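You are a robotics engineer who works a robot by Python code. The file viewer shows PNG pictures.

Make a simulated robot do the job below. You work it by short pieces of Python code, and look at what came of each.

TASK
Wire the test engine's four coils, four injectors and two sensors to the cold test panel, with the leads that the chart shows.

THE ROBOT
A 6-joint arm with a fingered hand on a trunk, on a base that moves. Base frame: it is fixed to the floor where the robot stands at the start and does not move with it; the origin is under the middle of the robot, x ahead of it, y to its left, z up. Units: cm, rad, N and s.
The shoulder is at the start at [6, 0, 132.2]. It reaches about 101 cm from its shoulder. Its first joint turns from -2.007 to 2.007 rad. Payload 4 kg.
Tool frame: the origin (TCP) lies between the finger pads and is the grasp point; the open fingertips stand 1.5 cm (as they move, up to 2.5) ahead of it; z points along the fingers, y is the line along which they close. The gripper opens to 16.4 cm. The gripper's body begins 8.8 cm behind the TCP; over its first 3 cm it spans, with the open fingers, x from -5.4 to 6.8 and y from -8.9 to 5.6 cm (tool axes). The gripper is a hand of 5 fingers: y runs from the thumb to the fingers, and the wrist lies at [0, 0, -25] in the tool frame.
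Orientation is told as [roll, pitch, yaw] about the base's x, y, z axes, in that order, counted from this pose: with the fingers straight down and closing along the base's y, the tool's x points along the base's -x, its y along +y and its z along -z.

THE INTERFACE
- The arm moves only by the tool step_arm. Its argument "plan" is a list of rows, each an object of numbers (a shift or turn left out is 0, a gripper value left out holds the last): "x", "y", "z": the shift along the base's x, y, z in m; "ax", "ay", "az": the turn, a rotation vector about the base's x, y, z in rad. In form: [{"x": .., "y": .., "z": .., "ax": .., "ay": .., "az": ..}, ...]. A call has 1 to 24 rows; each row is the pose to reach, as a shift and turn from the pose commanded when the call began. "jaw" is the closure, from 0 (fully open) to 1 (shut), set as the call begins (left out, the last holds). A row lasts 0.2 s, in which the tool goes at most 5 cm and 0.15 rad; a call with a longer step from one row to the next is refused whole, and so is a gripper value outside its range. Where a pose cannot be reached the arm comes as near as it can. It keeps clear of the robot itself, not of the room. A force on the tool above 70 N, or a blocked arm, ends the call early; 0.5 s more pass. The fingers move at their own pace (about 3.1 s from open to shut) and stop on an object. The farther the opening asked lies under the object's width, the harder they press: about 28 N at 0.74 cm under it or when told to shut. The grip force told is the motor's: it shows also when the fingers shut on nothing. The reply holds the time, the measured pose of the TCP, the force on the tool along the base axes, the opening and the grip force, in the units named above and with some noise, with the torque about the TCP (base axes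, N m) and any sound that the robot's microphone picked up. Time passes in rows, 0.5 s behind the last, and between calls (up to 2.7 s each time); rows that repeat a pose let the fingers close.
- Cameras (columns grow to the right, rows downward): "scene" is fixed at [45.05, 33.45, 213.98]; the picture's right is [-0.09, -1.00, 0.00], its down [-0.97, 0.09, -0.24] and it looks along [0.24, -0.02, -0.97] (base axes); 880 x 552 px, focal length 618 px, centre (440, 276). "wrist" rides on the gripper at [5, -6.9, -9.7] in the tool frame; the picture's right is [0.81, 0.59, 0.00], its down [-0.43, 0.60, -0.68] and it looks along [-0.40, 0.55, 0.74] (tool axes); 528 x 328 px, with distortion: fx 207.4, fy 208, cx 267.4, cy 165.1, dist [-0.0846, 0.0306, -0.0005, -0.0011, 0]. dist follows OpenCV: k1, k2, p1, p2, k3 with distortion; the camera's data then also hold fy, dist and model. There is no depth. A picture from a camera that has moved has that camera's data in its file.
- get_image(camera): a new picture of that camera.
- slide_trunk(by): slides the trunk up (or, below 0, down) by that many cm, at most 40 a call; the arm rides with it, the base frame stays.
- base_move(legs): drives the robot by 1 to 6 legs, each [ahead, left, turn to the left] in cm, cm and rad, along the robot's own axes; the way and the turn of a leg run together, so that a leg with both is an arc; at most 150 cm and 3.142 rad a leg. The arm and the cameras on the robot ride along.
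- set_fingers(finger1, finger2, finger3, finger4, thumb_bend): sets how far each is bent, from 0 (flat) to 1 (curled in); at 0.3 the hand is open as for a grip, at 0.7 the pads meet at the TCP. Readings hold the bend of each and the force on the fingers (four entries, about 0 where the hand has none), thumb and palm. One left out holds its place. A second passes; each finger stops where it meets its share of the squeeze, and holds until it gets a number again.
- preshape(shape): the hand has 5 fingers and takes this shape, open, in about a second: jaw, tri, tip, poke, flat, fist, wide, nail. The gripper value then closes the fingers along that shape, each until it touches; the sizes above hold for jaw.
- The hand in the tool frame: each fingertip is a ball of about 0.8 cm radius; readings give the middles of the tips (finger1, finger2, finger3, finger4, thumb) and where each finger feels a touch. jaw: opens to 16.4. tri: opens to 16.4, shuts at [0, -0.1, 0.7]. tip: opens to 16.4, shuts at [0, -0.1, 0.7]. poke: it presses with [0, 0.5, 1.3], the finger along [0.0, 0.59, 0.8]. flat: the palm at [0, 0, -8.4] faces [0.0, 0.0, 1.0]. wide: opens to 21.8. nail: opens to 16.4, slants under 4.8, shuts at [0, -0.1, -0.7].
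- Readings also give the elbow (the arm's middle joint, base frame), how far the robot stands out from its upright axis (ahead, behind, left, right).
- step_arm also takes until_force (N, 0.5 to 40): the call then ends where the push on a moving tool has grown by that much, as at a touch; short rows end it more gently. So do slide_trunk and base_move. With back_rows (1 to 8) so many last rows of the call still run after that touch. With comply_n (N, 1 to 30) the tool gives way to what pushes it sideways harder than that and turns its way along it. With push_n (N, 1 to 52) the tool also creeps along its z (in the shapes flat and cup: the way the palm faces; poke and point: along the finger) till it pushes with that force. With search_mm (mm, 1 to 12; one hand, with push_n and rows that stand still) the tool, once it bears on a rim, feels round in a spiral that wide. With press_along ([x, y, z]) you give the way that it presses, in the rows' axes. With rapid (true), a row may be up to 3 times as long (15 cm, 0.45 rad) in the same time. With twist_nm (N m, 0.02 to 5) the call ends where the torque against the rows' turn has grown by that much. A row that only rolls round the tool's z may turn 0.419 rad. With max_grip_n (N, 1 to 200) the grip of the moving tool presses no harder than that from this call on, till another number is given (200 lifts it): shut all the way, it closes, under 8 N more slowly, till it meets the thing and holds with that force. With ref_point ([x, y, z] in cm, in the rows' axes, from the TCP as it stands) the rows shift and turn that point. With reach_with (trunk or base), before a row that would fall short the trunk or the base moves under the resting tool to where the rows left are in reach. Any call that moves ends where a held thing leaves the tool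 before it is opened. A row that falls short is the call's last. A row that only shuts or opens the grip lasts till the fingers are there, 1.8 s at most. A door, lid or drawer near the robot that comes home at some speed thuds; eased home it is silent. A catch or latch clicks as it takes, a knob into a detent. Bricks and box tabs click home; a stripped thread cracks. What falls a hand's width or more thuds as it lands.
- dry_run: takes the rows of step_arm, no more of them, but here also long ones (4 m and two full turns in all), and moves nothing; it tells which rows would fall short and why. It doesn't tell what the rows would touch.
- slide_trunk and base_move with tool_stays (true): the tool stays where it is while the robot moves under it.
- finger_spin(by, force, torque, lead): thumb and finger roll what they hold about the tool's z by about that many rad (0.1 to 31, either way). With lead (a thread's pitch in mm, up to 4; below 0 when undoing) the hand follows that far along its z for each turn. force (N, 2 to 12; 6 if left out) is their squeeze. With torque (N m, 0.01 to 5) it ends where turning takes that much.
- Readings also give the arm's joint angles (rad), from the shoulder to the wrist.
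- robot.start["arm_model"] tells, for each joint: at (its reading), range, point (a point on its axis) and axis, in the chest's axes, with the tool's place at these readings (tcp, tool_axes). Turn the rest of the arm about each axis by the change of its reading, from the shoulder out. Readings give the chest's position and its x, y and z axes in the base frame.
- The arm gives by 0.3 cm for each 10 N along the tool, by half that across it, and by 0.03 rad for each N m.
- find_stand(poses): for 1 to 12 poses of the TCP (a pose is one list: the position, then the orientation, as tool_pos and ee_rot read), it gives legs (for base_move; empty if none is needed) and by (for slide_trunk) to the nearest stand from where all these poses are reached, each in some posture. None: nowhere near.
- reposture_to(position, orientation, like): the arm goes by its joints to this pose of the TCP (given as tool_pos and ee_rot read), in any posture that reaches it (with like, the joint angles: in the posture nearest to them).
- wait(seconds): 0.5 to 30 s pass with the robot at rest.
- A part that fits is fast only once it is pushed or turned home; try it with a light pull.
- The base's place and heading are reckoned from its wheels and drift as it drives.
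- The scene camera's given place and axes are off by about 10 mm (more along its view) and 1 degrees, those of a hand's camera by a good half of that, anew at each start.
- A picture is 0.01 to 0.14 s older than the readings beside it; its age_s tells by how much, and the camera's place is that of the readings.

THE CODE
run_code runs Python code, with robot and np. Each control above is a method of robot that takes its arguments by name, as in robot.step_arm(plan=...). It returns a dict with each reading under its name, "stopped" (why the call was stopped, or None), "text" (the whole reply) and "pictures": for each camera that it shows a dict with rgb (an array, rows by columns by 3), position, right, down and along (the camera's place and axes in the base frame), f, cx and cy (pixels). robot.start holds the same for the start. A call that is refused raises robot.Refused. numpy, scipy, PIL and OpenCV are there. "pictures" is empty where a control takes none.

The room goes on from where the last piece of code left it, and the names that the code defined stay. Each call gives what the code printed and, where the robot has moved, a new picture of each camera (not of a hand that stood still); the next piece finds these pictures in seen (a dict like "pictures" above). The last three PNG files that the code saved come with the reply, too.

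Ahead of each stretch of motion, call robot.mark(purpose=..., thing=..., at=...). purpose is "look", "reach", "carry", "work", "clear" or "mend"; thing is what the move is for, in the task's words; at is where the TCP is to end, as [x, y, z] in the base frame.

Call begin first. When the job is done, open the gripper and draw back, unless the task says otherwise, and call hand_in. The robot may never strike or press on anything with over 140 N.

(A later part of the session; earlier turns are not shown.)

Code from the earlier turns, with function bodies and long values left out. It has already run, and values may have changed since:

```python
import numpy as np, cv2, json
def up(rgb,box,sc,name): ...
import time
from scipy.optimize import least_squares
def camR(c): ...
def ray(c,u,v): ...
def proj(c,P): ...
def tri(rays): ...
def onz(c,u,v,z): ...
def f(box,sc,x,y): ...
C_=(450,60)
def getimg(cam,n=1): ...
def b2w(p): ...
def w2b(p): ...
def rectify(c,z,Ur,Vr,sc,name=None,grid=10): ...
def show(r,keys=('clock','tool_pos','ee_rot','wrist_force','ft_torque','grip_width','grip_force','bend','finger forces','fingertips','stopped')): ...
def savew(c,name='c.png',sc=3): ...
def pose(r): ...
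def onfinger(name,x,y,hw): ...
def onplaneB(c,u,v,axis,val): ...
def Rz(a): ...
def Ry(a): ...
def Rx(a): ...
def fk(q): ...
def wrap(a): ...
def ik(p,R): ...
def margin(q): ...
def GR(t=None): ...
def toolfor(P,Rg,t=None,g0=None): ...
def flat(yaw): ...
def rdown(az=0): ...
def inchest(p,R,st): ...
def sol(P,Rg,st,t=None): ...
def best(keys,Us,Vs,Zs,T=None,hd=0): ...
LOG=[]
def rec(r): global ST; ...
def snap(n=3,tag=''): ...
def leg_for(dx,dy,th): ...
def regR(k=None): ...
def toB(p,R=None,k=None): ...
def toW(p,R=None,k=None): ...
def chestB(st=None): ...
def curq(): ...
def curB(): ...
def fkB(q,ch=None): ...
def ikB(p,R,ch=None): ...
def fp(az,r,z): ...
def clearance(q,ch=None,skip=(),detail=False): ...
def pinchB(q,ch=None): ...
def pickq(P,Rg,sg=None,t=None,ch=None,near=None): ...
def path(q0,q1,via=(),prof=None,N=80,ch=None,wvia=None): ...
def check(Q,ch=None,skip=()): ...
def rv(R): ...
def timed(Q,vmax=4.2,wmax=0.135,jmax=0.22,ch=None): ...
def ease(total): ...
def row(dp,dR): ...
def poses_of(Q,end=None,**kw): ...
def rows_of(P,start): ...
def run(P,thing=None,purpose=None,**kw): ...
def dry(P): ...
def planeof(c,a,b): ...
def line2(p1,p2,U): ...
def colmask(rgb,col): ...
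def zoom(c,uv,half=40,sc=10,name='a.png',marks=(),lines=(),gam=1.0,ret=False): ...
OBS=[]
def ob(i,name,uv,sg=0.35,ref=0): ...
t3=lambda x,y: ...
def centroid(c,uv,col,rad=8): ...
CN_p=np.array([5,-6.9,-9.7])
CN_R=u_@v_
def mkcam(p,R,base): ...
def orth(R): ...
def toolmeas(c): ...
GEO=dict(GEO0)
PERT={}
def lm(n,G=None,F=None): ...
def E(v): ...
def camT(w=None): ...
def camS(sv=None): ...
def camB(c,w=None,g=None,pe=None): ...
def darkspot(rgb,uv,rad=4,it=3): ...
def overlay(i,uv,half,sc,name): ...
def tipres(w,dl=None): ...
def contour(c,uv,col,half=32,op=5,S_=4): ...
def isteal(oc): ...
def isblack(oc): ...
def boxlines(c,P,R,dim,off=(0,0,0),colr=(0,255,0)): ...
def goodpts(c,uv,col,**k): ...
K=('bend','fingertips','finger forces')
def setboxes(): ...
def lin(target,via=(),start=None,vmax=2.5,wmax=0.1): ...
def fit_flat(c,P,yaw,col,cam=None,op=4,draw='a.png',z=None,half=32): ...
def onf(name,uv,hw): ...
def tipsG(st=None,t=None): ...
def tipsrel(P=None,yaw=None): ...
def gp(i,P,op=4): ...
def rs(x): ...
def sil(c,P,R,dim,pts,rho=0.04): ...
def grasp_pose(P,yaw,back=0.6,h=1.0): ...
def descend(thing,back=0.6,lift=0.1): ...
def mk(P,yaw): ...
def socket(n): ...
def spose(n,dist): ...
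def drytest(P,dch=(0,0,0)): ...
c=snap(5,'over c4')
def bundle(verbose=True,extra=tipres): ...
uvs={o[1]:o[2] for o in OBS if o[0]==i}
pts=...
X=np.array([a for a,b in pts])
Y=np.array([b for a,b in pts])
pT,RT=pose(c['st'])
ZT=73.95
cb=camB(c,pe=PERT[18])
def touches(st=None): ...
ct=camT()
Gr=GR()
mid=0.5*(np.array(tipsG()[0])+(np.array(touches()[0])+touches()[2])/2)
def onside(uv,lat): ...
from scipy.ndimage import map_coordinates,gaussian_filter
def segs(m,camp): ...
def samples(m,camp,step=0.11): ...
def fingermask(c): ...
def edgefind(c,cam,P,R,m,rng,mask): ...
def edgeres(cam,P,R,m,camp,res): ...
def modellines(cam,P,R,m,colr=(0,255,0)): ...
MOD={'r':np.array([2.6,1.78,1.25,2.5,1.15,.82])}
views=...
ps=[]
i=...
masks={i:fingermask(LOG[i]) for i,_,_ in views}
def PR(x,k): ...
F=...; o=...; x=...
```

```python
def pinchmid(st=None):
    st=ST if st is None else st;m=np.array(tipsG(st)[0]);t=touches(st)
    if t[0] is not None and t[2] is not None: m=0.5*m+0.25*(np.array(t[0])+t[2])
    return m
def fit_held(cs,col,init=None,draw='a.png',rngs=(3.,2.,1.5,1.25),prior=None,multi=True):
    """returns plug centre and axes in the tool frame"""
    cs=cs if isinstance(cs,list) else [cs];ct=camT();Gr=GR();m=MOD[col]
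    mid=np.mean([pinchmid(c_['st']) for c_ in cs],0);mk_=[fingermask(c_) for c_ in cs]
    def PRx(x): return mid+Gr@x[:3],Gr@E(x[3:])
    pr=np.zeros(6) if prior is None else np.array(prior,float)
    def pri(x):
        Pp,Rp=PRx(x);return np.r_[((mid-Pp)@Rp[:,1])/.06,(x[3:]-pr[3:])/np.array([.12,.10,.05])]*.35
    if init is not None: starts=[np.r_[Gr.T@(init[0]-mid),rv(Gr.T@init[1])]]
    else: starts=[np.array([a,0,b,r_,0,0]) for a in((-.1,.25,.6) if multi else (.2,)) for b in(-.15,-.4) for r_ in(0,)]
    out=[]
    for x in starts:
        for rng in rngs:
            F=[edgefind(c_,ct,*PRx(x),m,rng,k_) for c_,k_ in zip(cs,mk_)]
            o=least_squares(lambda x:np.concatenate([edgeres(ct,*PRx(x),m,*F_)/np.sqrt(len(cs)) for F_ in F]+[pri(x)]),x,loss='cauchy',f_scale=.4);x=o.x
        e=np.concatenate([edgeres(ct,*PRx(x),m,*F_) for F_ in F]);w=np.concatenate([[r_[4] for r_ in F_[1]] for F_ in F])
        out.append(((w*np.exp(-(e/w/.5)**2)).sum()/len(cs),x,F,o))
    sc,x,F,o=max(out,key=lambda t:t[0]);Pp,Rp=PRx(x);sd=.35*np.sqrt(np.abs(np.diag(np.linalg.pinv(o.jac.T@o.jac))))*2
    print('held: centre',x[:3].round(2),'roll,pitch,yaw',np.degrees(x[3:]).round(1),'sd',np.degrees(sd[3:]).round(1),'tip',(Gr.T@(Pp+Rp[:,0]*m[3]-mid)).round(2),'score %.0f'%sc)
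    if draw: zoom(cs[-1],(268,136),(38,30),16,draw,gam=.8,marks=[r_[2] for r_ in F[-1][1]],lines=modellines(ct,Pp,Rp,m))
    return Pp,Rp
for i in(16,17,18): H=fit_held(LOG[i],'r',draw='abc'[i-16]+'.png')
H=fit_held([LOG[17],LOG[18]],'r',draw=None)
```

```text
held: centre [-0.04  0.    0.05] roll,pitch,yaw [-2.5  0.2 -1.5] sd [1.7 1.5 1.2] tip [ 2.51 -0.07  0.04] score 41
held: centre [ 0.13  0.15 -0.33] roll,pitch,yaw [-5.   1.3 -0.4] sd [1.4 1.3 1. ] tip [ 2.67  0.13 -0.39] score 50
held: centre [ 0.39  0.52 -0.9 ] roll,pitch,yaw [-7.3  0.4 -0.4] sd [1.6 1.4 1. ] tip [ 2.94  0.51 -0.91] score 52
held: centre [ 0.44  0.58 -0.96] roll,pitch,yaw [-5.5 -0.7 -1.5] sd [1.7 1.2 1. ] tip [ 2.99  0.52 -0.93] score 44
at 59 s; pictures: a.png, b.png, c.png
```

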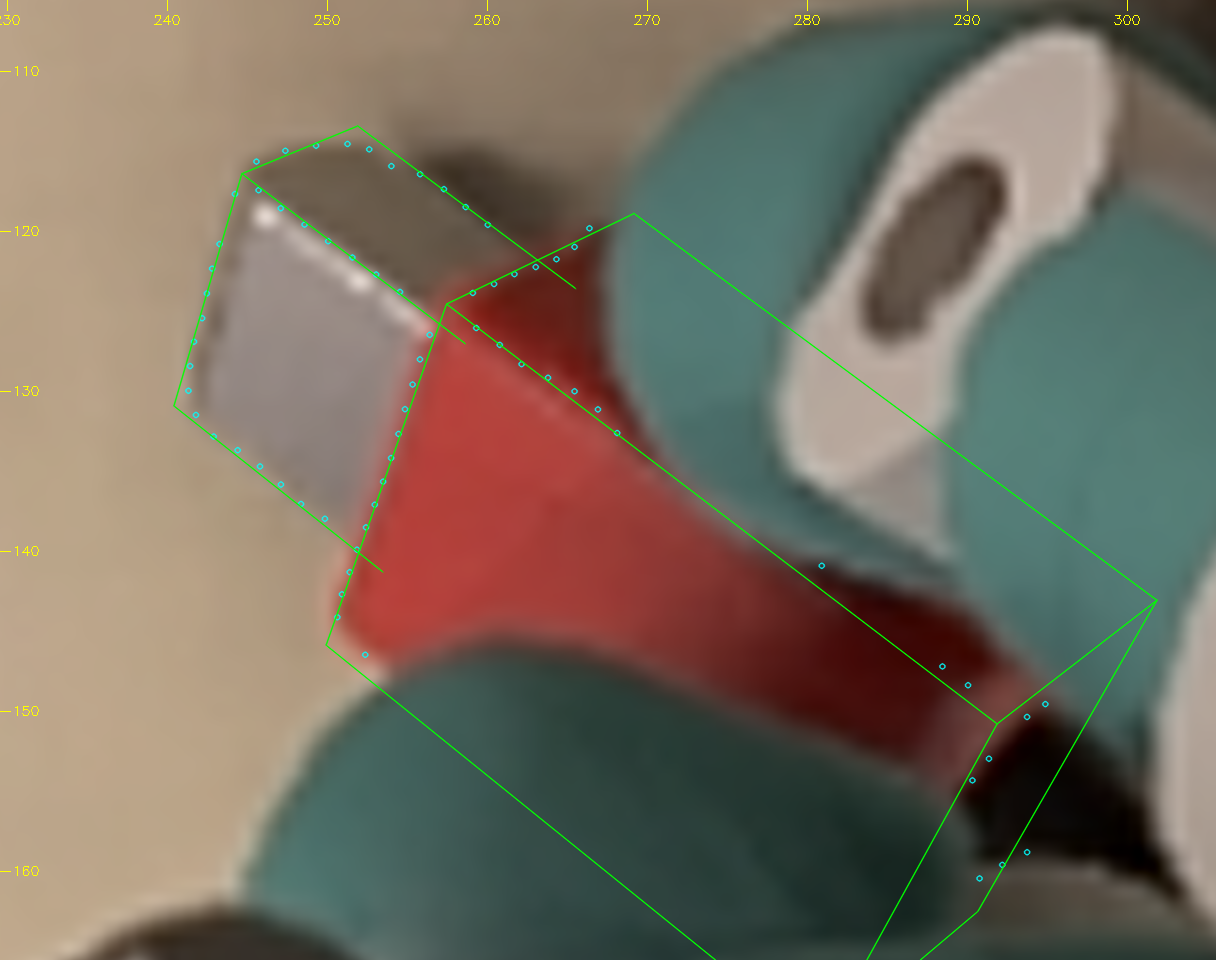

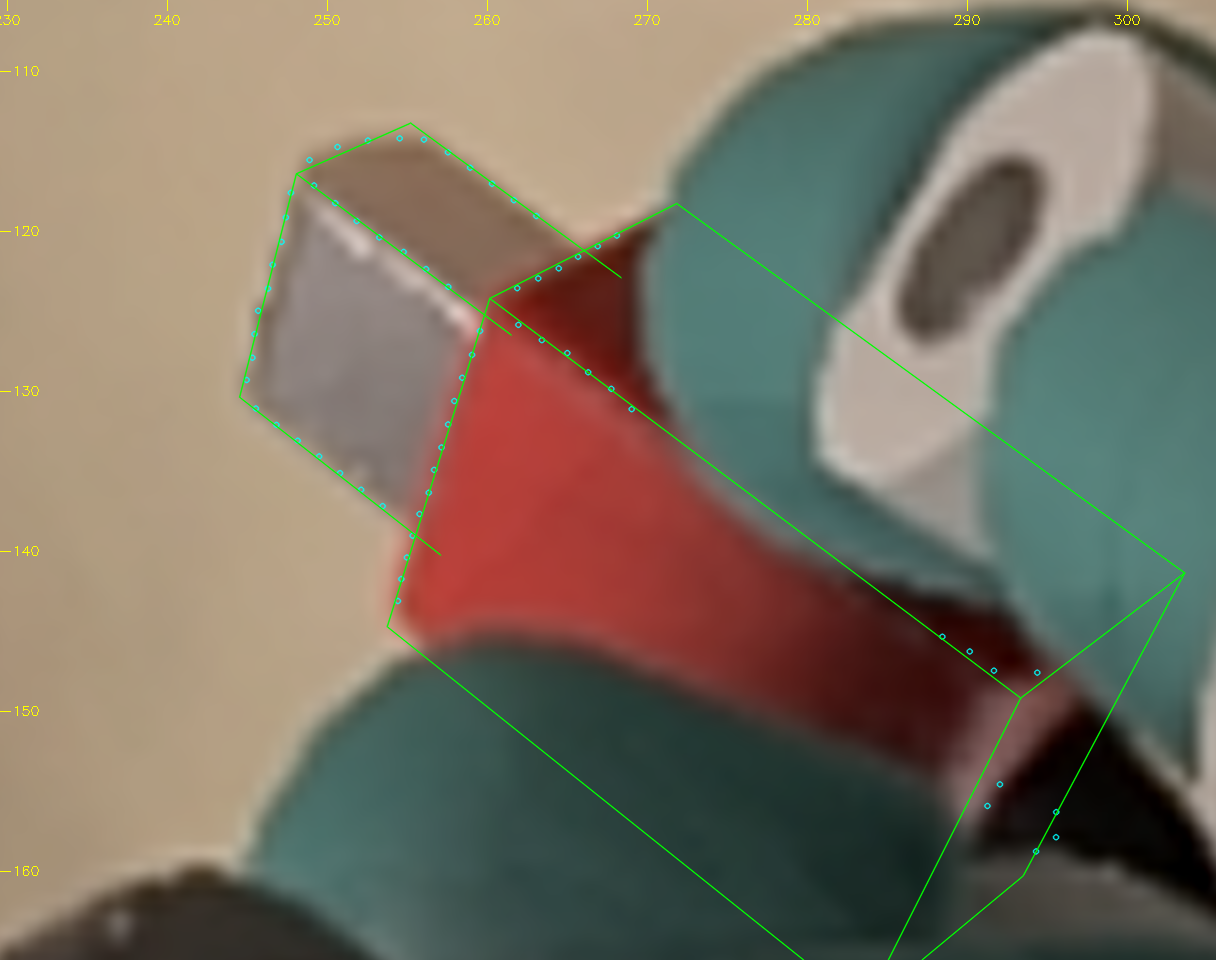

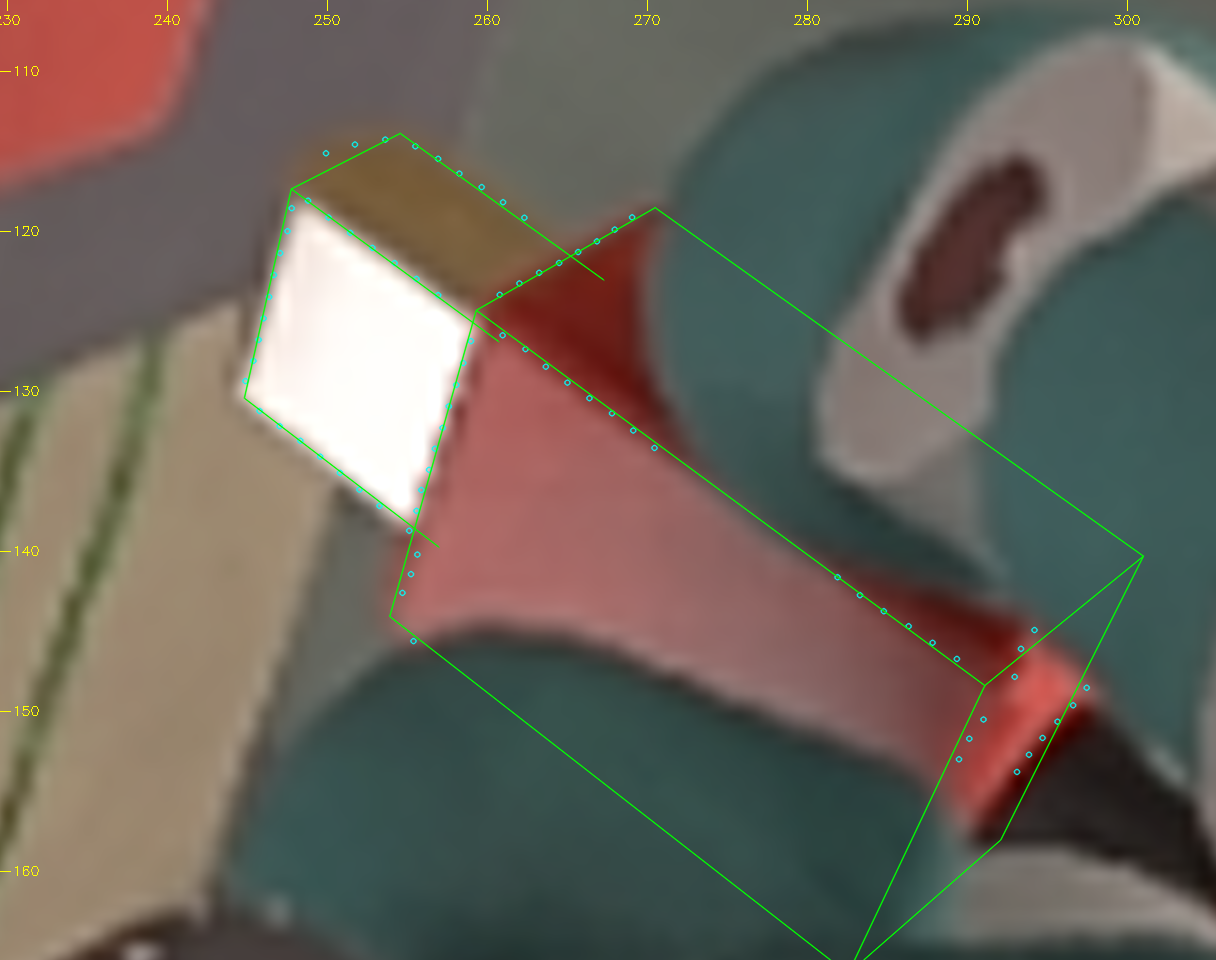

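```python
def rob(e,s_=.45): return np.sign(e)*s_*np.sqrt(np.log1p((e/s_)**2))
def fit_held(cs,col,init=None,draw='a.png',rngs=(3.,2.,1.5,1.25),prior=None,psig=(.12,.10,.05),quiet=False):
    cs=cs if isinstance(cs,list) else [cs];ct=camT();Gr=GR();m=MOD[col]
    mid=np.mean([pinchmid(c_['st']) for c_ in cs],0);mk_=[fingermask(c_) for c_ in cs]
    def PRx(x): return mid+Gr@x[:3],Gr@E(x[3:])
    pr=np.zeros(3) if prior is None else np.array(prior,float)
    def pri(x):
        Pp,Rp=PRx(x);return np.r_[((mid-Pp)@Rp[:,1])/.005,(x[3:]-pr)/np.array(psig)]*.7
    if init is not None: starts=[np.r_[Gr.T@(init[0]-mid),rv(Gr.T@init[1])]]
    else: starts=[np.array([a,0,b,*pr]) for a in(-.3,.05,.4,.75) for b in(0,-.25,-.5)]
    out=[]
    for x in starts:
        for rng in rngs:
            F=[edgefind(c_,ct,*PRx(x),m,rng,k_) for c_,k_ in zip(cs,mk_)]
            o=least_squares(lambda x:np.concatenate([rob(edgeres(ct,*PRx(x),m,*F_))/np.sqrt(len(cs)) for F_ in F]+[pri(x)]),x,max_nfev=12);x=o.x
        e=np.concatenate([edgeres(ct,*PRx(x),m,*F_) for F_ in F]);w=np.concatenate([[r_[4] for r_ in F_[1]] for F_ in F])
        out.append(((w*np.exp(-(e/w/.6)**2)).sum()/len(cs),x,F,o))
    sc,x,F,o=max(out,key=lambda t:t[0]);Pp,Rp=PRx(x);sd=.7*np.sqrt(np.abs(np.diag(np.linalg.pinv(o.jac.T@o.jac))))
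    if not quiet: print('held: centre',x[:3].round(2),'roll,pitch,yaw',np.degrees(x[3:]).round(1),'sd',np.degrees(sd[3:]).round(1),'tip',(Gr.T@(Pp+Rp[:,0]*m[3]-mid)).round(2),'score %.0f'%sc)
    if draw: zoom(cs[-1],(268,136),(38,30),16,draw,gam=.8,marks=[r_[2] for r_ in F[-1][1]],lines=modellines(ct,Pp,Rp,m))
    return Pp,Rp
t0=time.time()
for i in(16,17,18): H=fit_held(LOG[i],'r',draw=None)
H=fit_held([LOG[17],LOG[18]],'r');print(time.time()-t0)
```

```text
held: centre [-0.03  0.    0.03] roll,pitch,yaw [-2.4  0.3 -1.1] sd [1.4 1.1 0.8] tip [ 2.52 -0.05  0.02] score 44
held: centre [-0.   -0.01 -0.09] roll,pitch,yaw [-5.   1.8 -0.2] sd [1.3 1.  0.7] tip [ 2.54 -0.02 -0.17] score 48
held: centre [-0.03 -0.02 -0.13] roll,pitch,yaw [-9.   2.   0.8] sd [1.3 1.1 0.8] tip [ 2.51  0.01 -0.23] score 42
held: centre [-0.02 -0.01 -0.11] roll,pitch,yaw [-6.7  2.1 -0. ] sd [1.4 1.  0.8] tip [ 2.52 -0.02 -0.2 ] score 41
29.53725576400757
at 59 s; pictures: a.png
```

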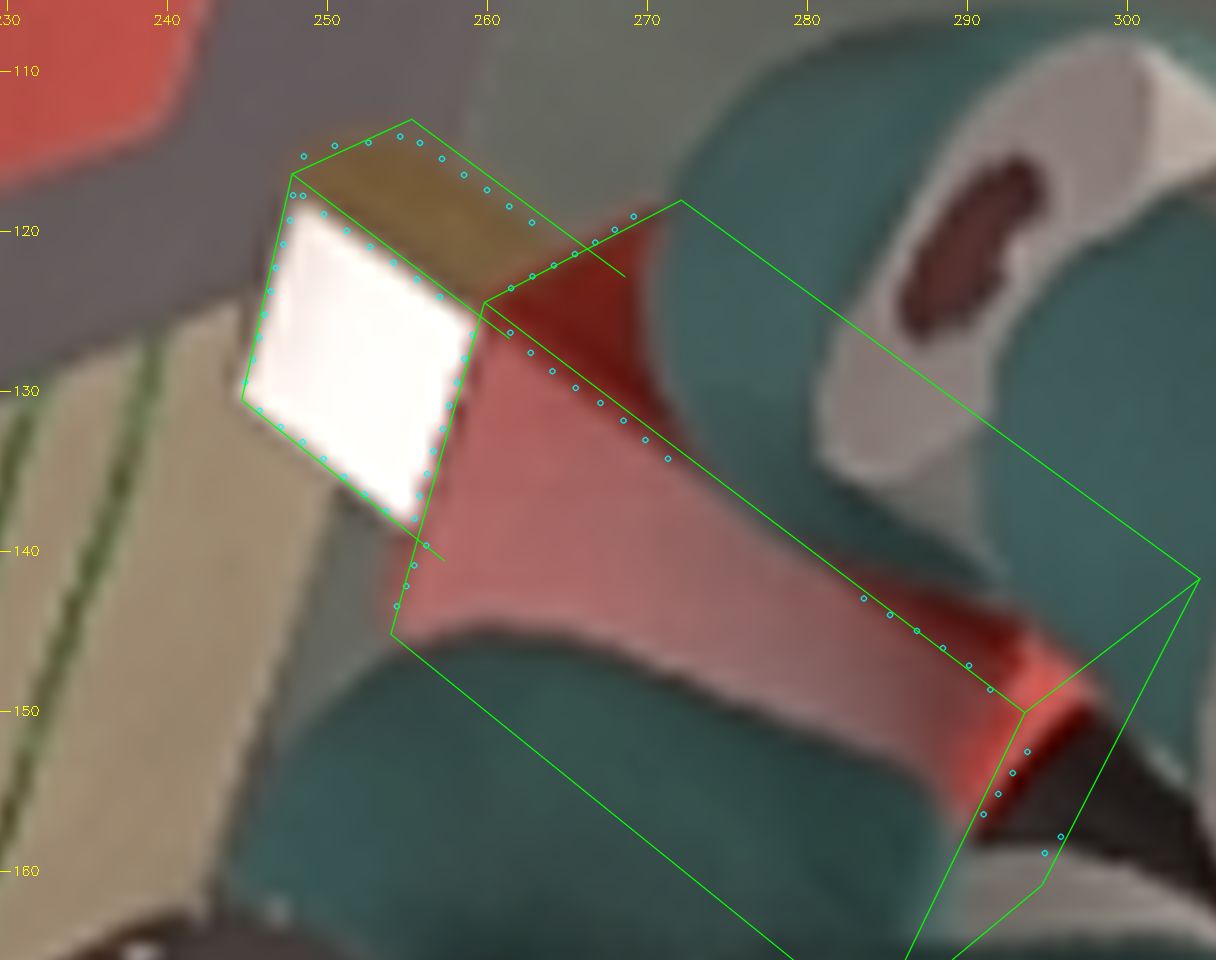

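```python
r=rec(robot.set_fingers(finger1=0.75,finger3=0.75));show(r,K+('grip_force',))
c=snap(5,'firm');H=fit_held(c,'r',init=H,rngs=(4,3,2,1.5,1.25))
```

```text
bend [0.65, 0.81, 0.63, 0.92, 1.0]
fingertips [[1.28, -0.64, 0.9], [-0.3, -0.61, -1.09], [-1.15, 1.21, 1.03], [1.72, 0.5, -3.09], [0.06, 3.06, -4.84]]
finger forces [5.2, 0.1, 5.2, 0.0, 0.1, 0.1]
grip_force 5.1
>> mean force: [-0.12, 0.06, -0.06]
>> touch: [[0.85, -0.14, 0.95], -, [-0.71, 0.95, 1.18], -, -]
held: centre [ 0.04 -0.03 -0.16] roll,pitch,yaw [-9.9 -1.1 -1.9] sd [1.2 1.1 0.8] tip [ 2.59 -0.11 -0.11] score 49
at 60 s; pictures: scene, wrist, a.png
```

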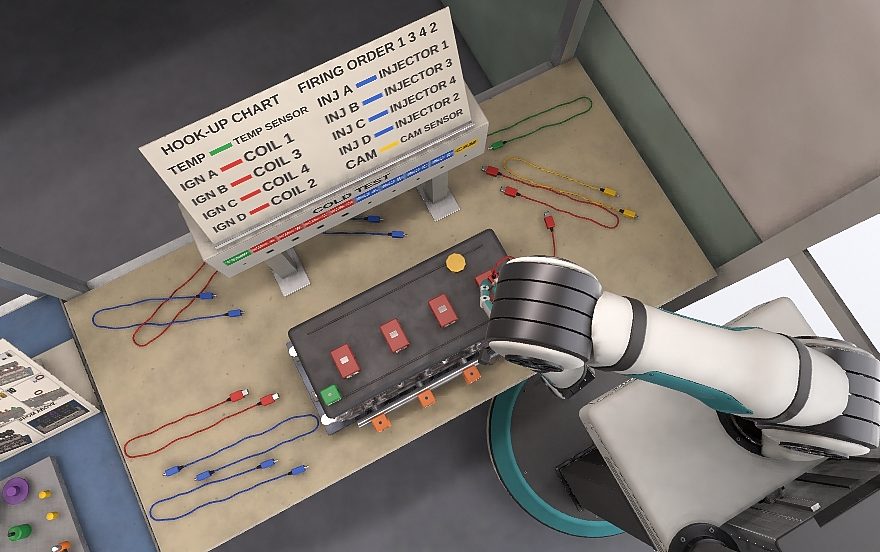

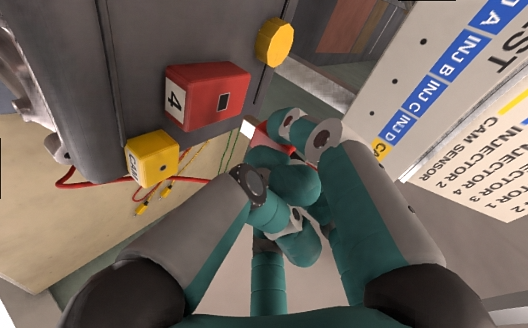

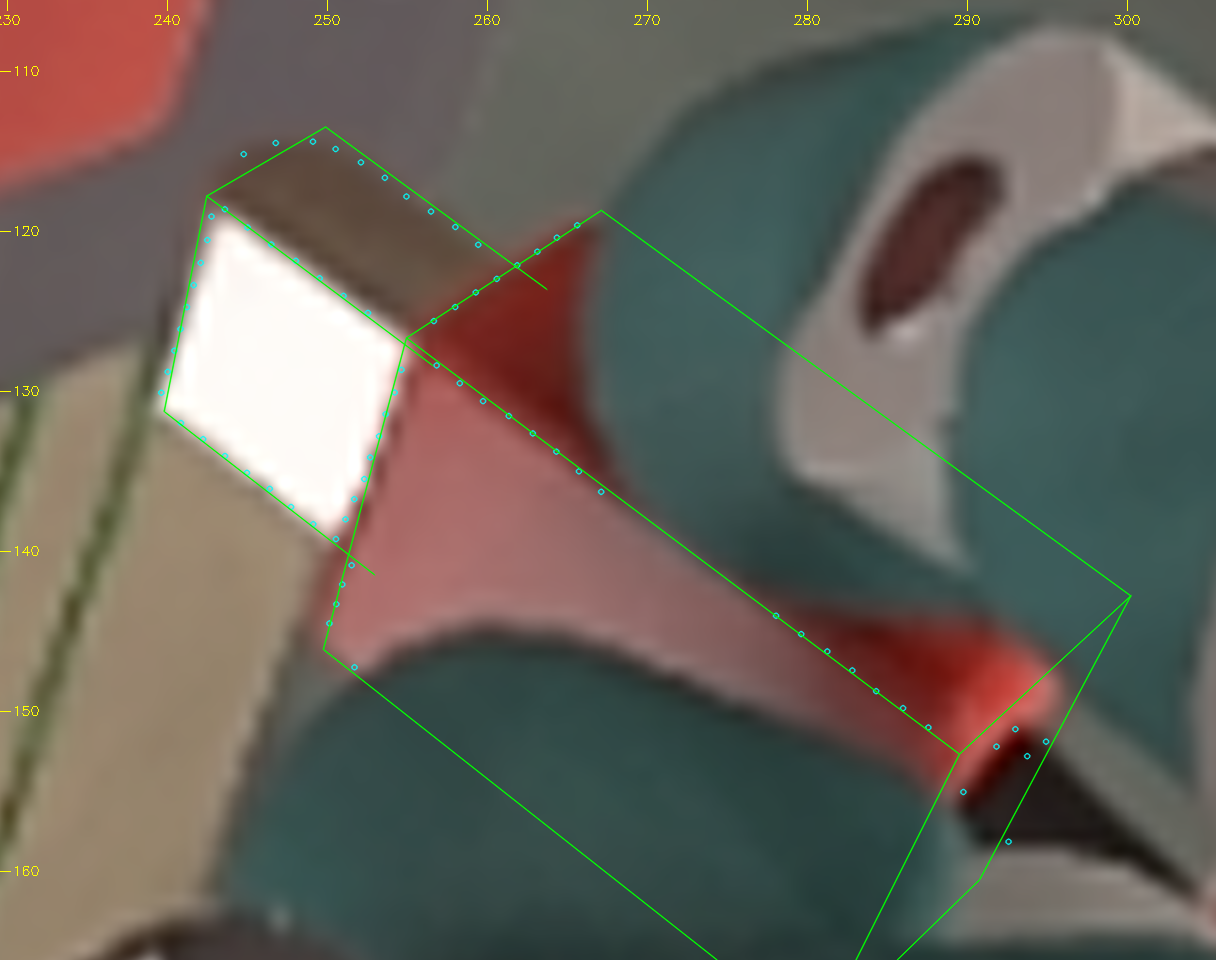

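```python
LSIG=np.r_[[.2]*3,[.004]*3]
def locate(c,obs,pe0=None,sig=None,quiet=False):
    X=np.array([lm(n) for n in obs]);Y=np.array([np.array(v,float) for v in obs.values()]);pe0=np.zeros(6) if pe0 is None else pe0;sig=LSIG if sig is None else sig
    o=least_squares(lambda x:np.r_[(proj(camB(c,pe=x),X)-Y).ravel()/.3,(x-pe0)/sig],pe0);c['pe']=o.x;c['obs']=obs
    if not quiet: print('pose error',o.x[:3].round(2),np.degrees(o.x[3:]).round(2),'res',(o.fun[:-6]*.3).round(1))
    return o.x
def truetool(c):
    camB(c);p,R=toB(*c['tm'],k=c['stand']);pe=c.get('pe',np.zeros(6));return p+pe[:3],E(pe[3:])@R
BIAS=0.25   # depth of the held plug along the line of sight, cm
def heldtip(H,col):
    tip=H[0]+H[1][:,0]*MOD[col][3];v=tip-camT()['position'];return tip+BIAS*v/np.linalg.norm(v),H[1]
def tipnow(c,H,col,n):
    p,R=truetool(c);t,Rp=heldtip(H,col);S_,Rs=socket(n);e=Rs.T@(p+R@t-S_);a=np.degrees(rv(Rs.T@R@Rp))
    print('tip in socket frame (along,left,up)',e.round(2),'roll,pitch,yaw',a.round(1));return e,a
def aim(c,H,col,n,dist,off=(0,0),Rs=None,turn=True):
    """pose to command (bench frame, as measured) that puts the tip dist before the socket"""
    p,R=truetool(c);t,Rp=heldtip(H,col);S_,Rs0=socket(n);Rs=Rs0 if Rs is None else Rs
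    Rn=Rs@Rp.T if turn else R;pn=S_+Rs@[-dist,off[0],off[1]]-Rn@t
    pm,Rm=curB();return pm+(pn-p),Rn@R.T@Rm
def rectcentre(c,uv,rad=12,thr=0.5):
    S_=4;x0,y0=int(uv[0])-rad,int(uv[1])-rad;M=np.array([[S_,0,-x0*S_+1.5],[0,S_,-y0*S_+1.5]],float)
    g=cv2.warpAffine(c['rgb'],M,(2*rad*S_,2*rad*S_),flags=cv2.INTER_CUBIC).astype(float).max(2)
    bg=np.percentile(g,70);yy,xx=np.mgrid[:g.shape[0],:g.shape[1]];dd=np.hypot(xx-rad*S_,yy-rad*S_)
    j=np.argmin(cv2.GaussianBlur(g,(0,0),4)+dd*1.2);lo=g.ravel()[j];m=(g<lo+thr*(bg-lo)).astype(np.uint8)
    n_,lab=cv2.connectedComponents(m,connectivity=4);k=lab==lab.ravel()[j];return (np.array([xx[k].mean(),yy[k].mean()])-M[:,2])/S_,k.sum()/16
def findholes(c,names,pe=None):
    cam=camB(c,pe=pe);out={}
    for n in names:
        uv=proj(cam,lm(n));dep=(lm(n)-cam['position'])@cam['along'];big=n[0]=='c' and n!='cam' or n[:4]=='pIGN'
        q,a=rectcentre(c,uv,int((1.0 if big else .6)*207/dep)+4);out[n]=q;print(n,q.round(1),'pred',uv.round(1),'area',a,end=' | ')
    print();return out
locate(c,findholes(c,['c4','cam','pINJD','pINJC','pINJB'],PERT[18]))
tipnow(c,H,'r','c4')
tg=aim(c,H,'r','c4',1.0);P=lin(tg,vmax=1.2,wmax=.06)
r=run(P,"red lead's plug to coil 4","carry");show(r,K)
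pe0=c['pe'];c=snap(5,'hover c4');H=fit_held(c,'r',init=H,rngs=(2,1.5,1.25),draw=None)
locate(c,findholes(c,['c4','cam','pINJD','pINJC'],pe0));tipnow(c,H,'r','c4')
def drawins(c,H,col,n,name='a.png'):
    cam=camB(c,pe=c.get('pe'));S_,Rs=socket(n)
    if col=='r': V=proj(cam,S_+np.array([[0,.64,.44],[0,-.64,.44],[0,-.64,-.44],[0,.64,-.44]])@Rs.T)
    else: V=proj(cam,S_+np.array([[0,np.cos(a),np.sin(a)] for a in np.arange(12)*np.pi/6])*(MOD[col][4]/2+.04)@Rs.T)
    zoom(c,(258,130),(44,34),15,name,gam=.8,lines=modellines(camT(),H[0],H[1],MOD[col])+[(V[k],V[k-1],(0,255,255)) for k in range(len(V))])
drawins(c,H,'r','c4')
```

```text
c4 [222.5 101.7] pred [222.6 101.8] area 122.5 | cam [162.6 167.5] pred [162.6 167.7] area 20.375 | pINJD [371.5 112.9] pred [371.3 112.9] area 14.3125 | pINJC [394.4  80.9] pred [394.1  81. ] area 20.5 | pINJB [423.   41.2] pred [422.5  41.4] area 30.25 | 
pose error [-0.14 -0.01 -0.08] [-0.02  0.06 -0.07] res [ 0.  -0.1 -0.   0.   0.1 -0.   0.   0.  -0.1  0. ]
tip in socket frame (along,left,up) [-2.62  0.05  0.4 ] roll,pitch,yaw [-10.2  -1.1  -2. ]
bend [0.65, 0.81, 0.63, 0.92, 1.0]
fingertips [[1.28, -0.64, 0.9], [-0.3, -0.61, -1.09], [-1.15, 1.21, 1.03], [1.63, 0.48, -3.18], [-0.01, 3.1, -4.9]]
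finger forces [5.1, 0.1, 5.2, 0.1, 0.1, 0.1]
>> touch: [[0.87, -0.16, 1.0], -, [-0.64, 0.93, 1.06], -, -]
>> joints allow a turn about the tool's z of: [2.094, -3.84]
held: centre [ 0.05 -0.02 -0.13] roll,pitch,yaw [-9.6  0.8 -0.5] sd [1.4 1.1 0.7] tip [ 2.6  -0.05 -0.16] score 42
c4 [233.6 115.6] pred [235.4 114.2] area 123.625 | cam [179.6 184.9] pred [181.5 183.9] area 13.6875 | pINJD [395.1  95.1] pred [396.3  94.4] area 18.1875 | pINJC [424.4  59.2] pred [425.9  58.3] area 29.0625 | 
pose error [-0.02  0.08 -0.02] [-0.05  0.03 -0.  ] res [-0.1 -0.1  0.1  0.1 -0.   0.   0.   0. ]
tip in socket frame (along,left,up) [-1.  -0.  -0.1] roll,pitch,yaw [0.3 1.7 1.8]
at 61 s; pictures: scene, wrist, a.png
```

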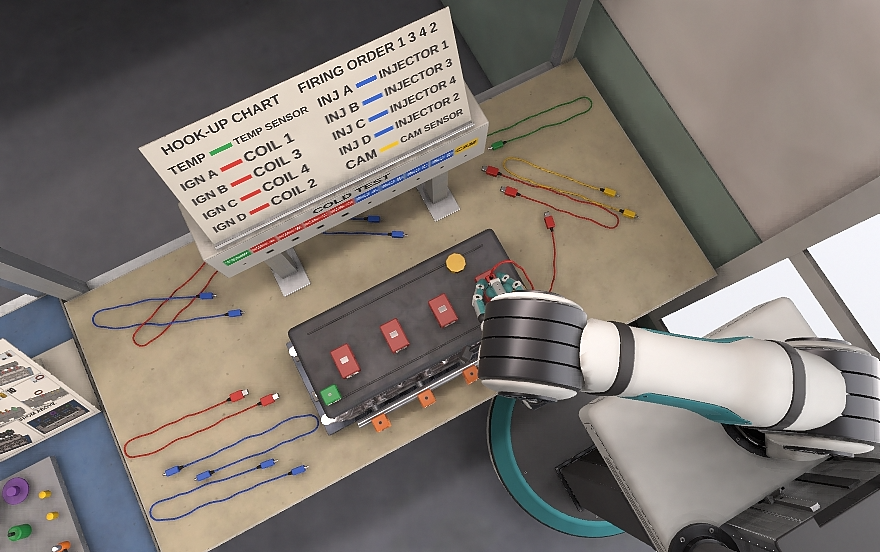

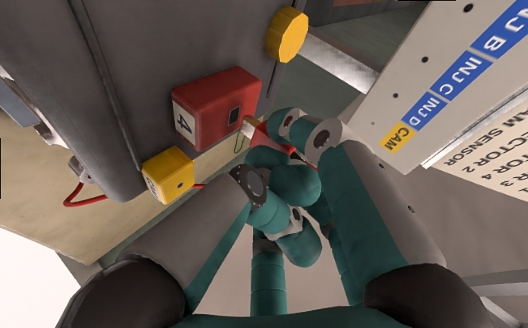

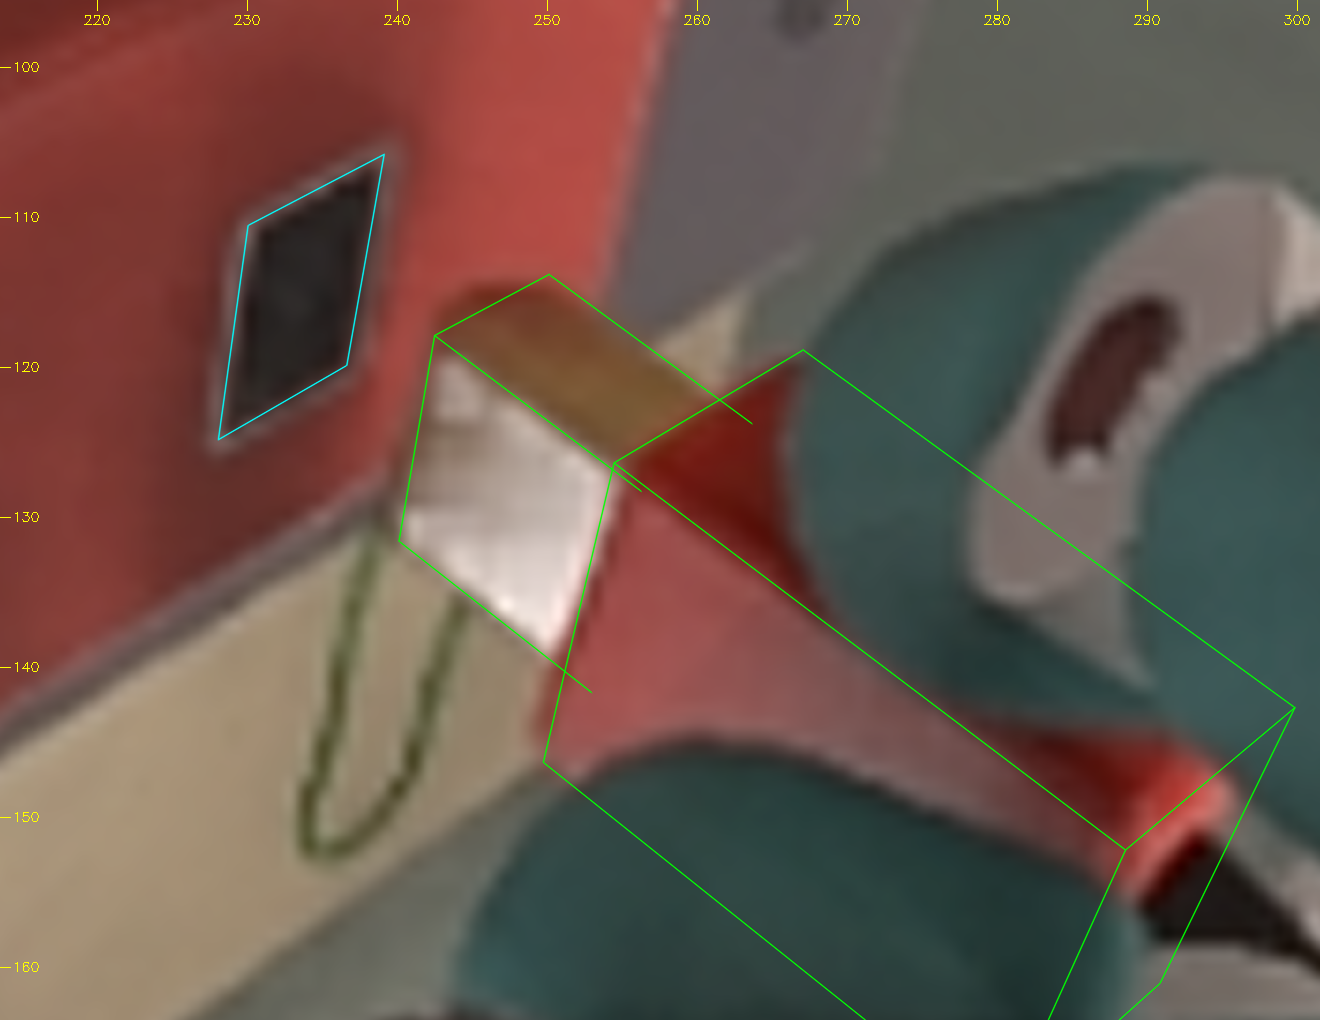

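```python
def axforce(n,r=None):
    r=ST if r is None else r;f_=socket(n)[1].T@(regR()[0]@np.array(r['wrist_force']));return f_
P=[aim(c,H,'r','c4',x_,turn=False) for x_ in(0.6,0.35,0.15,0,-0.15,-0.3,-0.45)]
r=run(P,"red lead's plug into coil 4","work",until_force=2.0);show(r,K);print(axforce('c4'))
pe0=c['pe'];c=snap(5,'touch c4');H2=fit_held(c,'r',init=H,rngs=(2,1.5,1.25),draw=None)
locate(c,findholes(c,['cam','pINJD','pINJC'],pe0),pe0,LSIG*.5);tipnow(c,H2,'r','c4');drawins(c,H2,'r','c4')
zoom(c,(250,125),(24,20),28,'b.png',gam=.7)
```

```text
!! stopped stopped in row 7: the force on the tool changed by as much as was asked; the commanded pose now lies on the row's line, as far along as the tool got err 0.48
bend [0.65, 0.81, 0.63, 0.92, 1.0]
fingertips [[1.36, -0.56, 0.88], [-0.3, -0.61, -1.09], [-1.0, 1.29, 1.1], [1.63, 0.48, -3.18], [-0.01, 3.1, -4.9]]
finger forces [5.4, 0.0, 4.9, 0.1, 0.0, 0.0]
>> touch: [[0.87, -0.22, 1.04], -, [-0.57, 1.04, 1.07], -, -]
>> joints allow a turn about the tool's z of: [2.094, -3.84]
>> stopped in row 7: the force on the tool changed by as much as was asked; the commanded pose now lies on the row's line, as far along as the tool got
[-0.6  -0.84  0.2 ]
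held: centre [ 0.06 -0.01 -0.06] roll,pitch,yaw [-9.5 -0.1 -0.6] sd [1.3 1.1 0.7] tip [ 2.61 -0.04 -0.05] score 47
cam [193.6 199. ] pred [189.3 193.1] area 171.9375 | pINJD [401.8  99.1] pred [401.6  98.9] area 18.5625 | pINJC [432.4  63.3] pred [432.2  63.2] area 30.4375 | 
pose error [-0.02  0.26 -0.39] [ 0.2  -0.58 -0.24] res [-0.5 -0.8  0.3  0.4  0.2  0.6]
tip in socket frame (along,left,up) [ 0.29 -0.21 -0.04] roll,pitch,yaw [0.7 1.4 1.3]
at 63 s; pictures: scene, wrist, a.png, b.png
```

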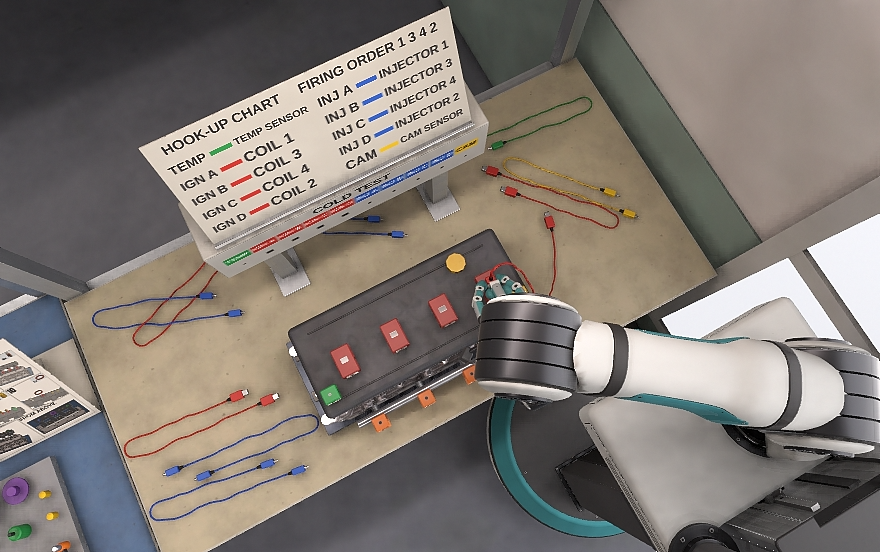

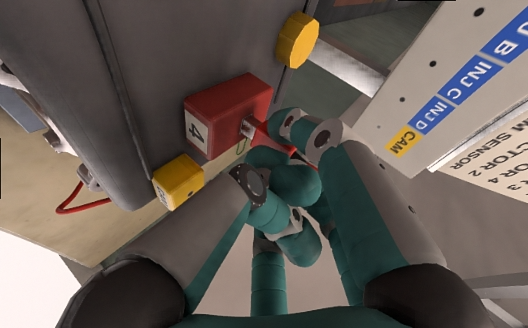

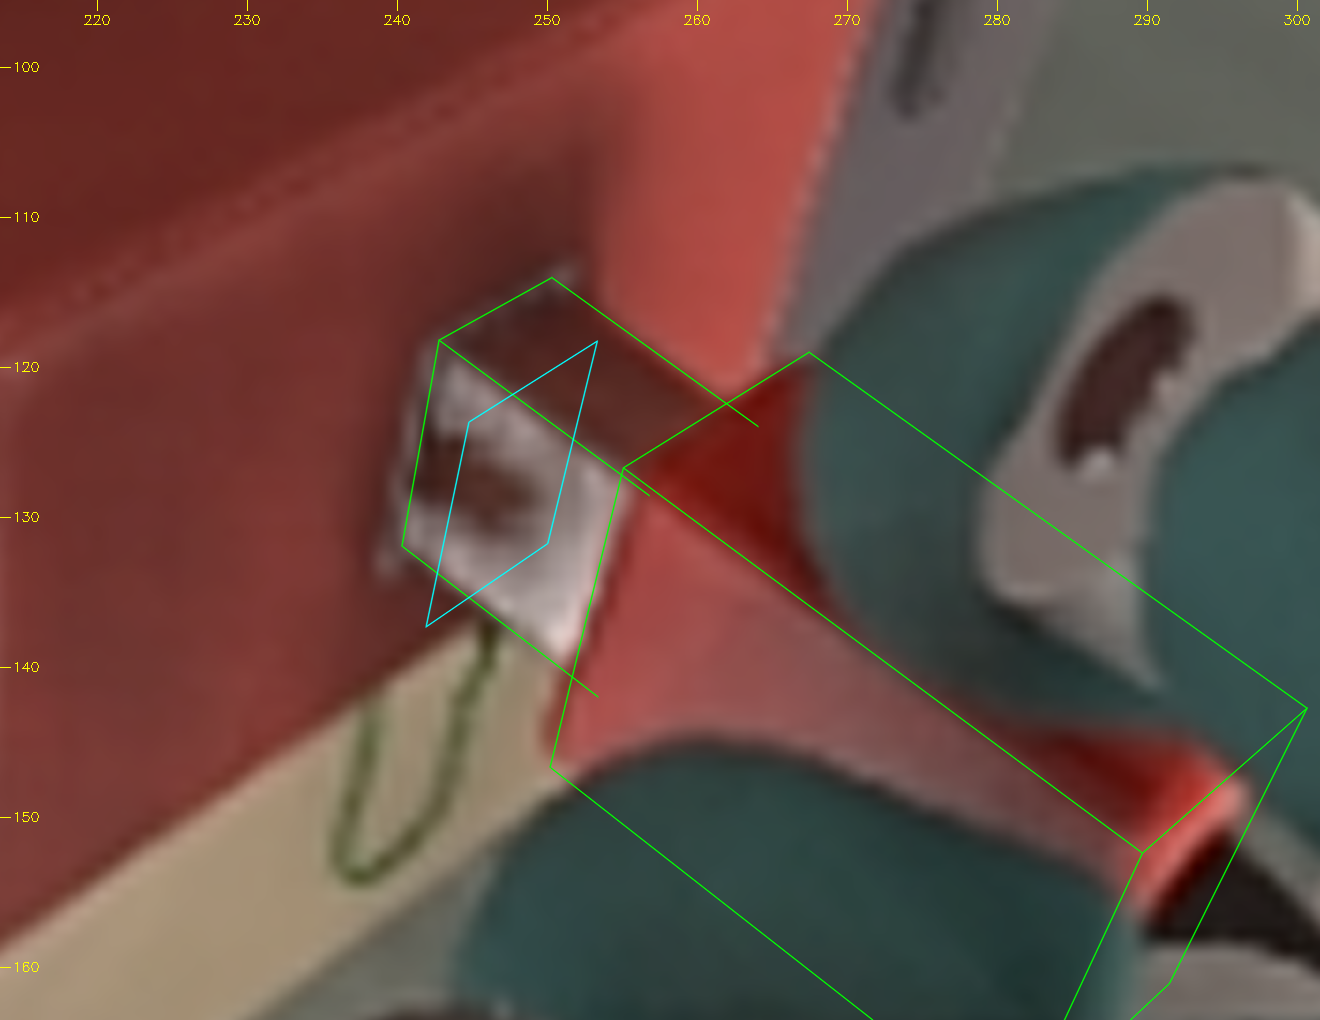

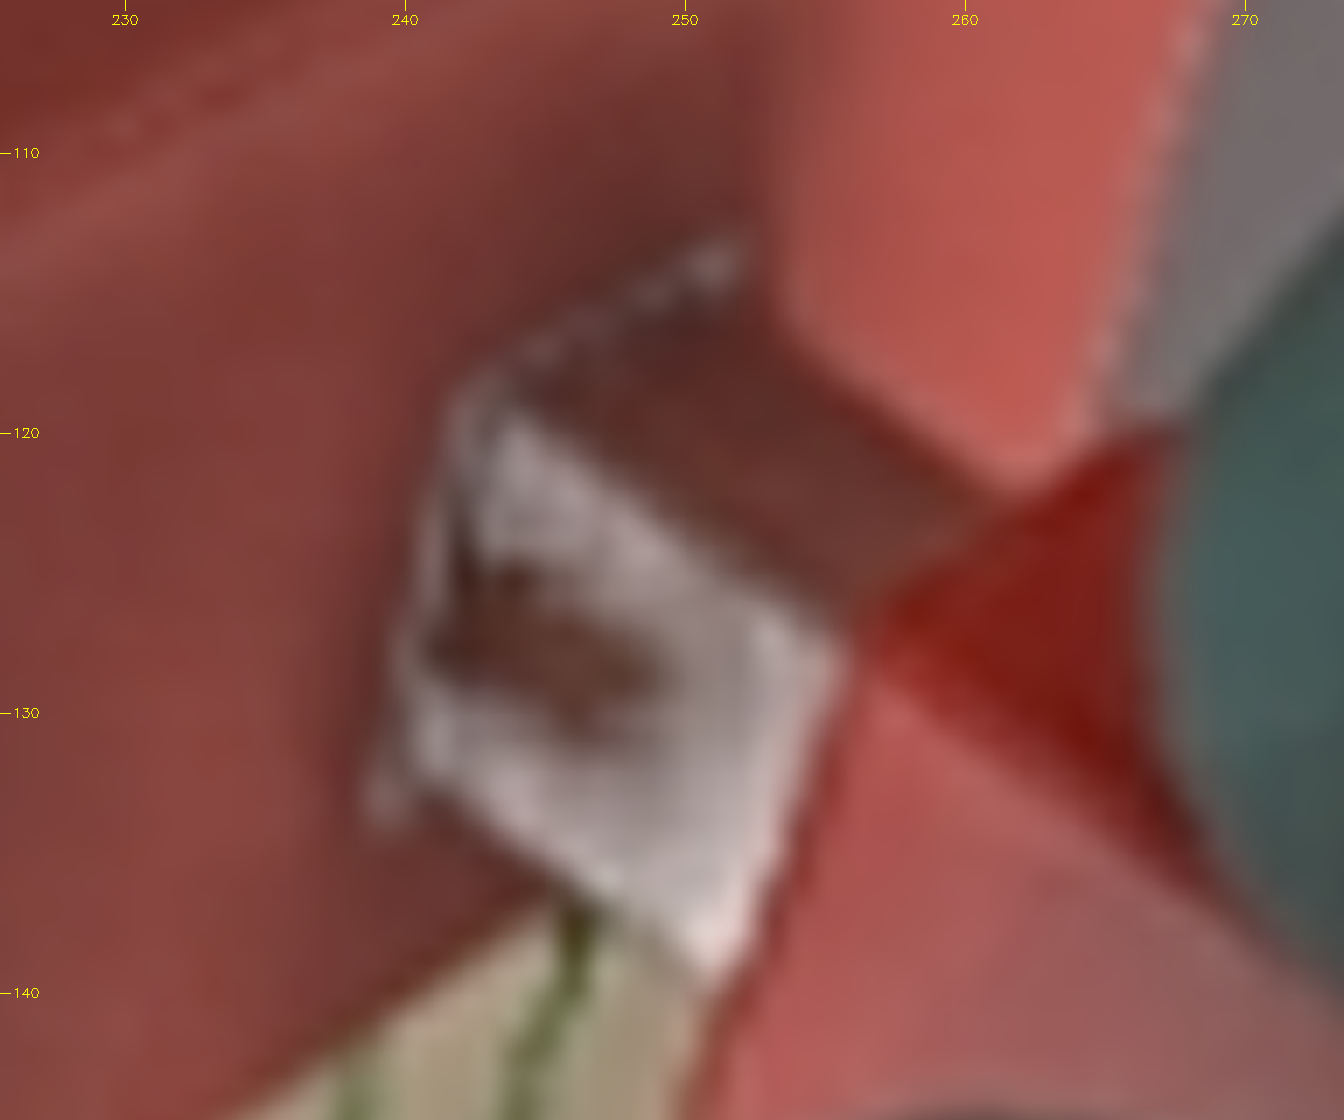

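```python
def push(n,dist,lim,step=0.12,thing=None,lat=(0,0),**kw):
    p0,R0=curB();Rs=socket(n)[1];k=max(1,int(np.ceil(abs(dist)/step)))
    P=[(p0+Rs@[dist*(j+1)/k,lat[0]*(j+1)/k,lat[1]*(j+1)/k],R0) for j in range(k)]
    if thing: robot.mark(purpose="work",thing=thing,at=[float(v) for v in toW(P[-1][0])])
    r=rec(robot.step_arm(plan=rows_of(P,(p0,R0)),until_force=lim,**kw))
    extra=[l for l in r['text'].split('\n') if any(w in l for w in('stopped','sound','click','touch in','heard','microphone'))]
    print('moved',(Rs.T@(curB()[0]-p0)).round(2),'force',axforce(n).round(1),'fingers',r['finger forces'][0],r['finger forces'][2],[e[:90] for e in extra]);return r
r=push('c4',1.5,6,thing="red lead's plug into coil 4");print(r['text'])
c=snap(5,'push c4');zoom(c,(258,130),(44,34),15,'a.png',gam=.7)
```

```text
moved [ 0.25 -0.05  0.1 ] force [-1.9  0.5  1. ] fingers 5.0 4.9 ['stopped in row 6: the force on the tool changed by as much as was asked; the commanded pos']
clock: 64.5
tool_pos: [69.82, 20.73, 99.17]
ee_rot: [0.858, 0.467, -1.747]
wrist_force: [-0.7, -0.8, 1.9]
ft_torque: [0.04, 0.0, -0.01]
grip_width: 5.4
grip_force: 5.3
shape: fingers
bend: [0.65, 0.81, 0.63, 0.92, 1.0]
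finger forces: [5.0, 0.0, 4.9, 0.1, 0.0, 0.1]
fingertips: [[1.45, -0.39, 0.87], [-0.3, -0.61, -1.09], [-0.97, 1.36, 1.24], [1.63, 0.48, -3.18], [0.0, 3.14, -4.93]]
touch: [[0.93, -0.11, 1.08], -, [-0.63, 1.11, 1.17], -, -]
joint angles: [-0.942, 1.213, 0.0, 2.206, 0.997, -1.08, 0.876]
elbow: [51.73, 23.66, 153.53]
joints allow a turn about the tool's z of: [2.094, -3.84]
trunk travel left (down, up): [-97.9, 1.1]
robot x, y, heading: [38.02, -12.25, 0.4]
stands out: [44.4, 33.3, 36.2, 30.8]
chest position: [38.29, -11.76, 145.1]
chest axes: [[0.9214, 0.3886, -0.0006], [-0.3886, 0.9214, -0.0022], [-0.0003, 0.0023, 1.0]]
stopped in row 6: the force on the tool changed by as much as was asked; the commanded pose now lies on the row's line, as far along as the tool got
at 64 s; pictures: scene, wrist, a.png
```

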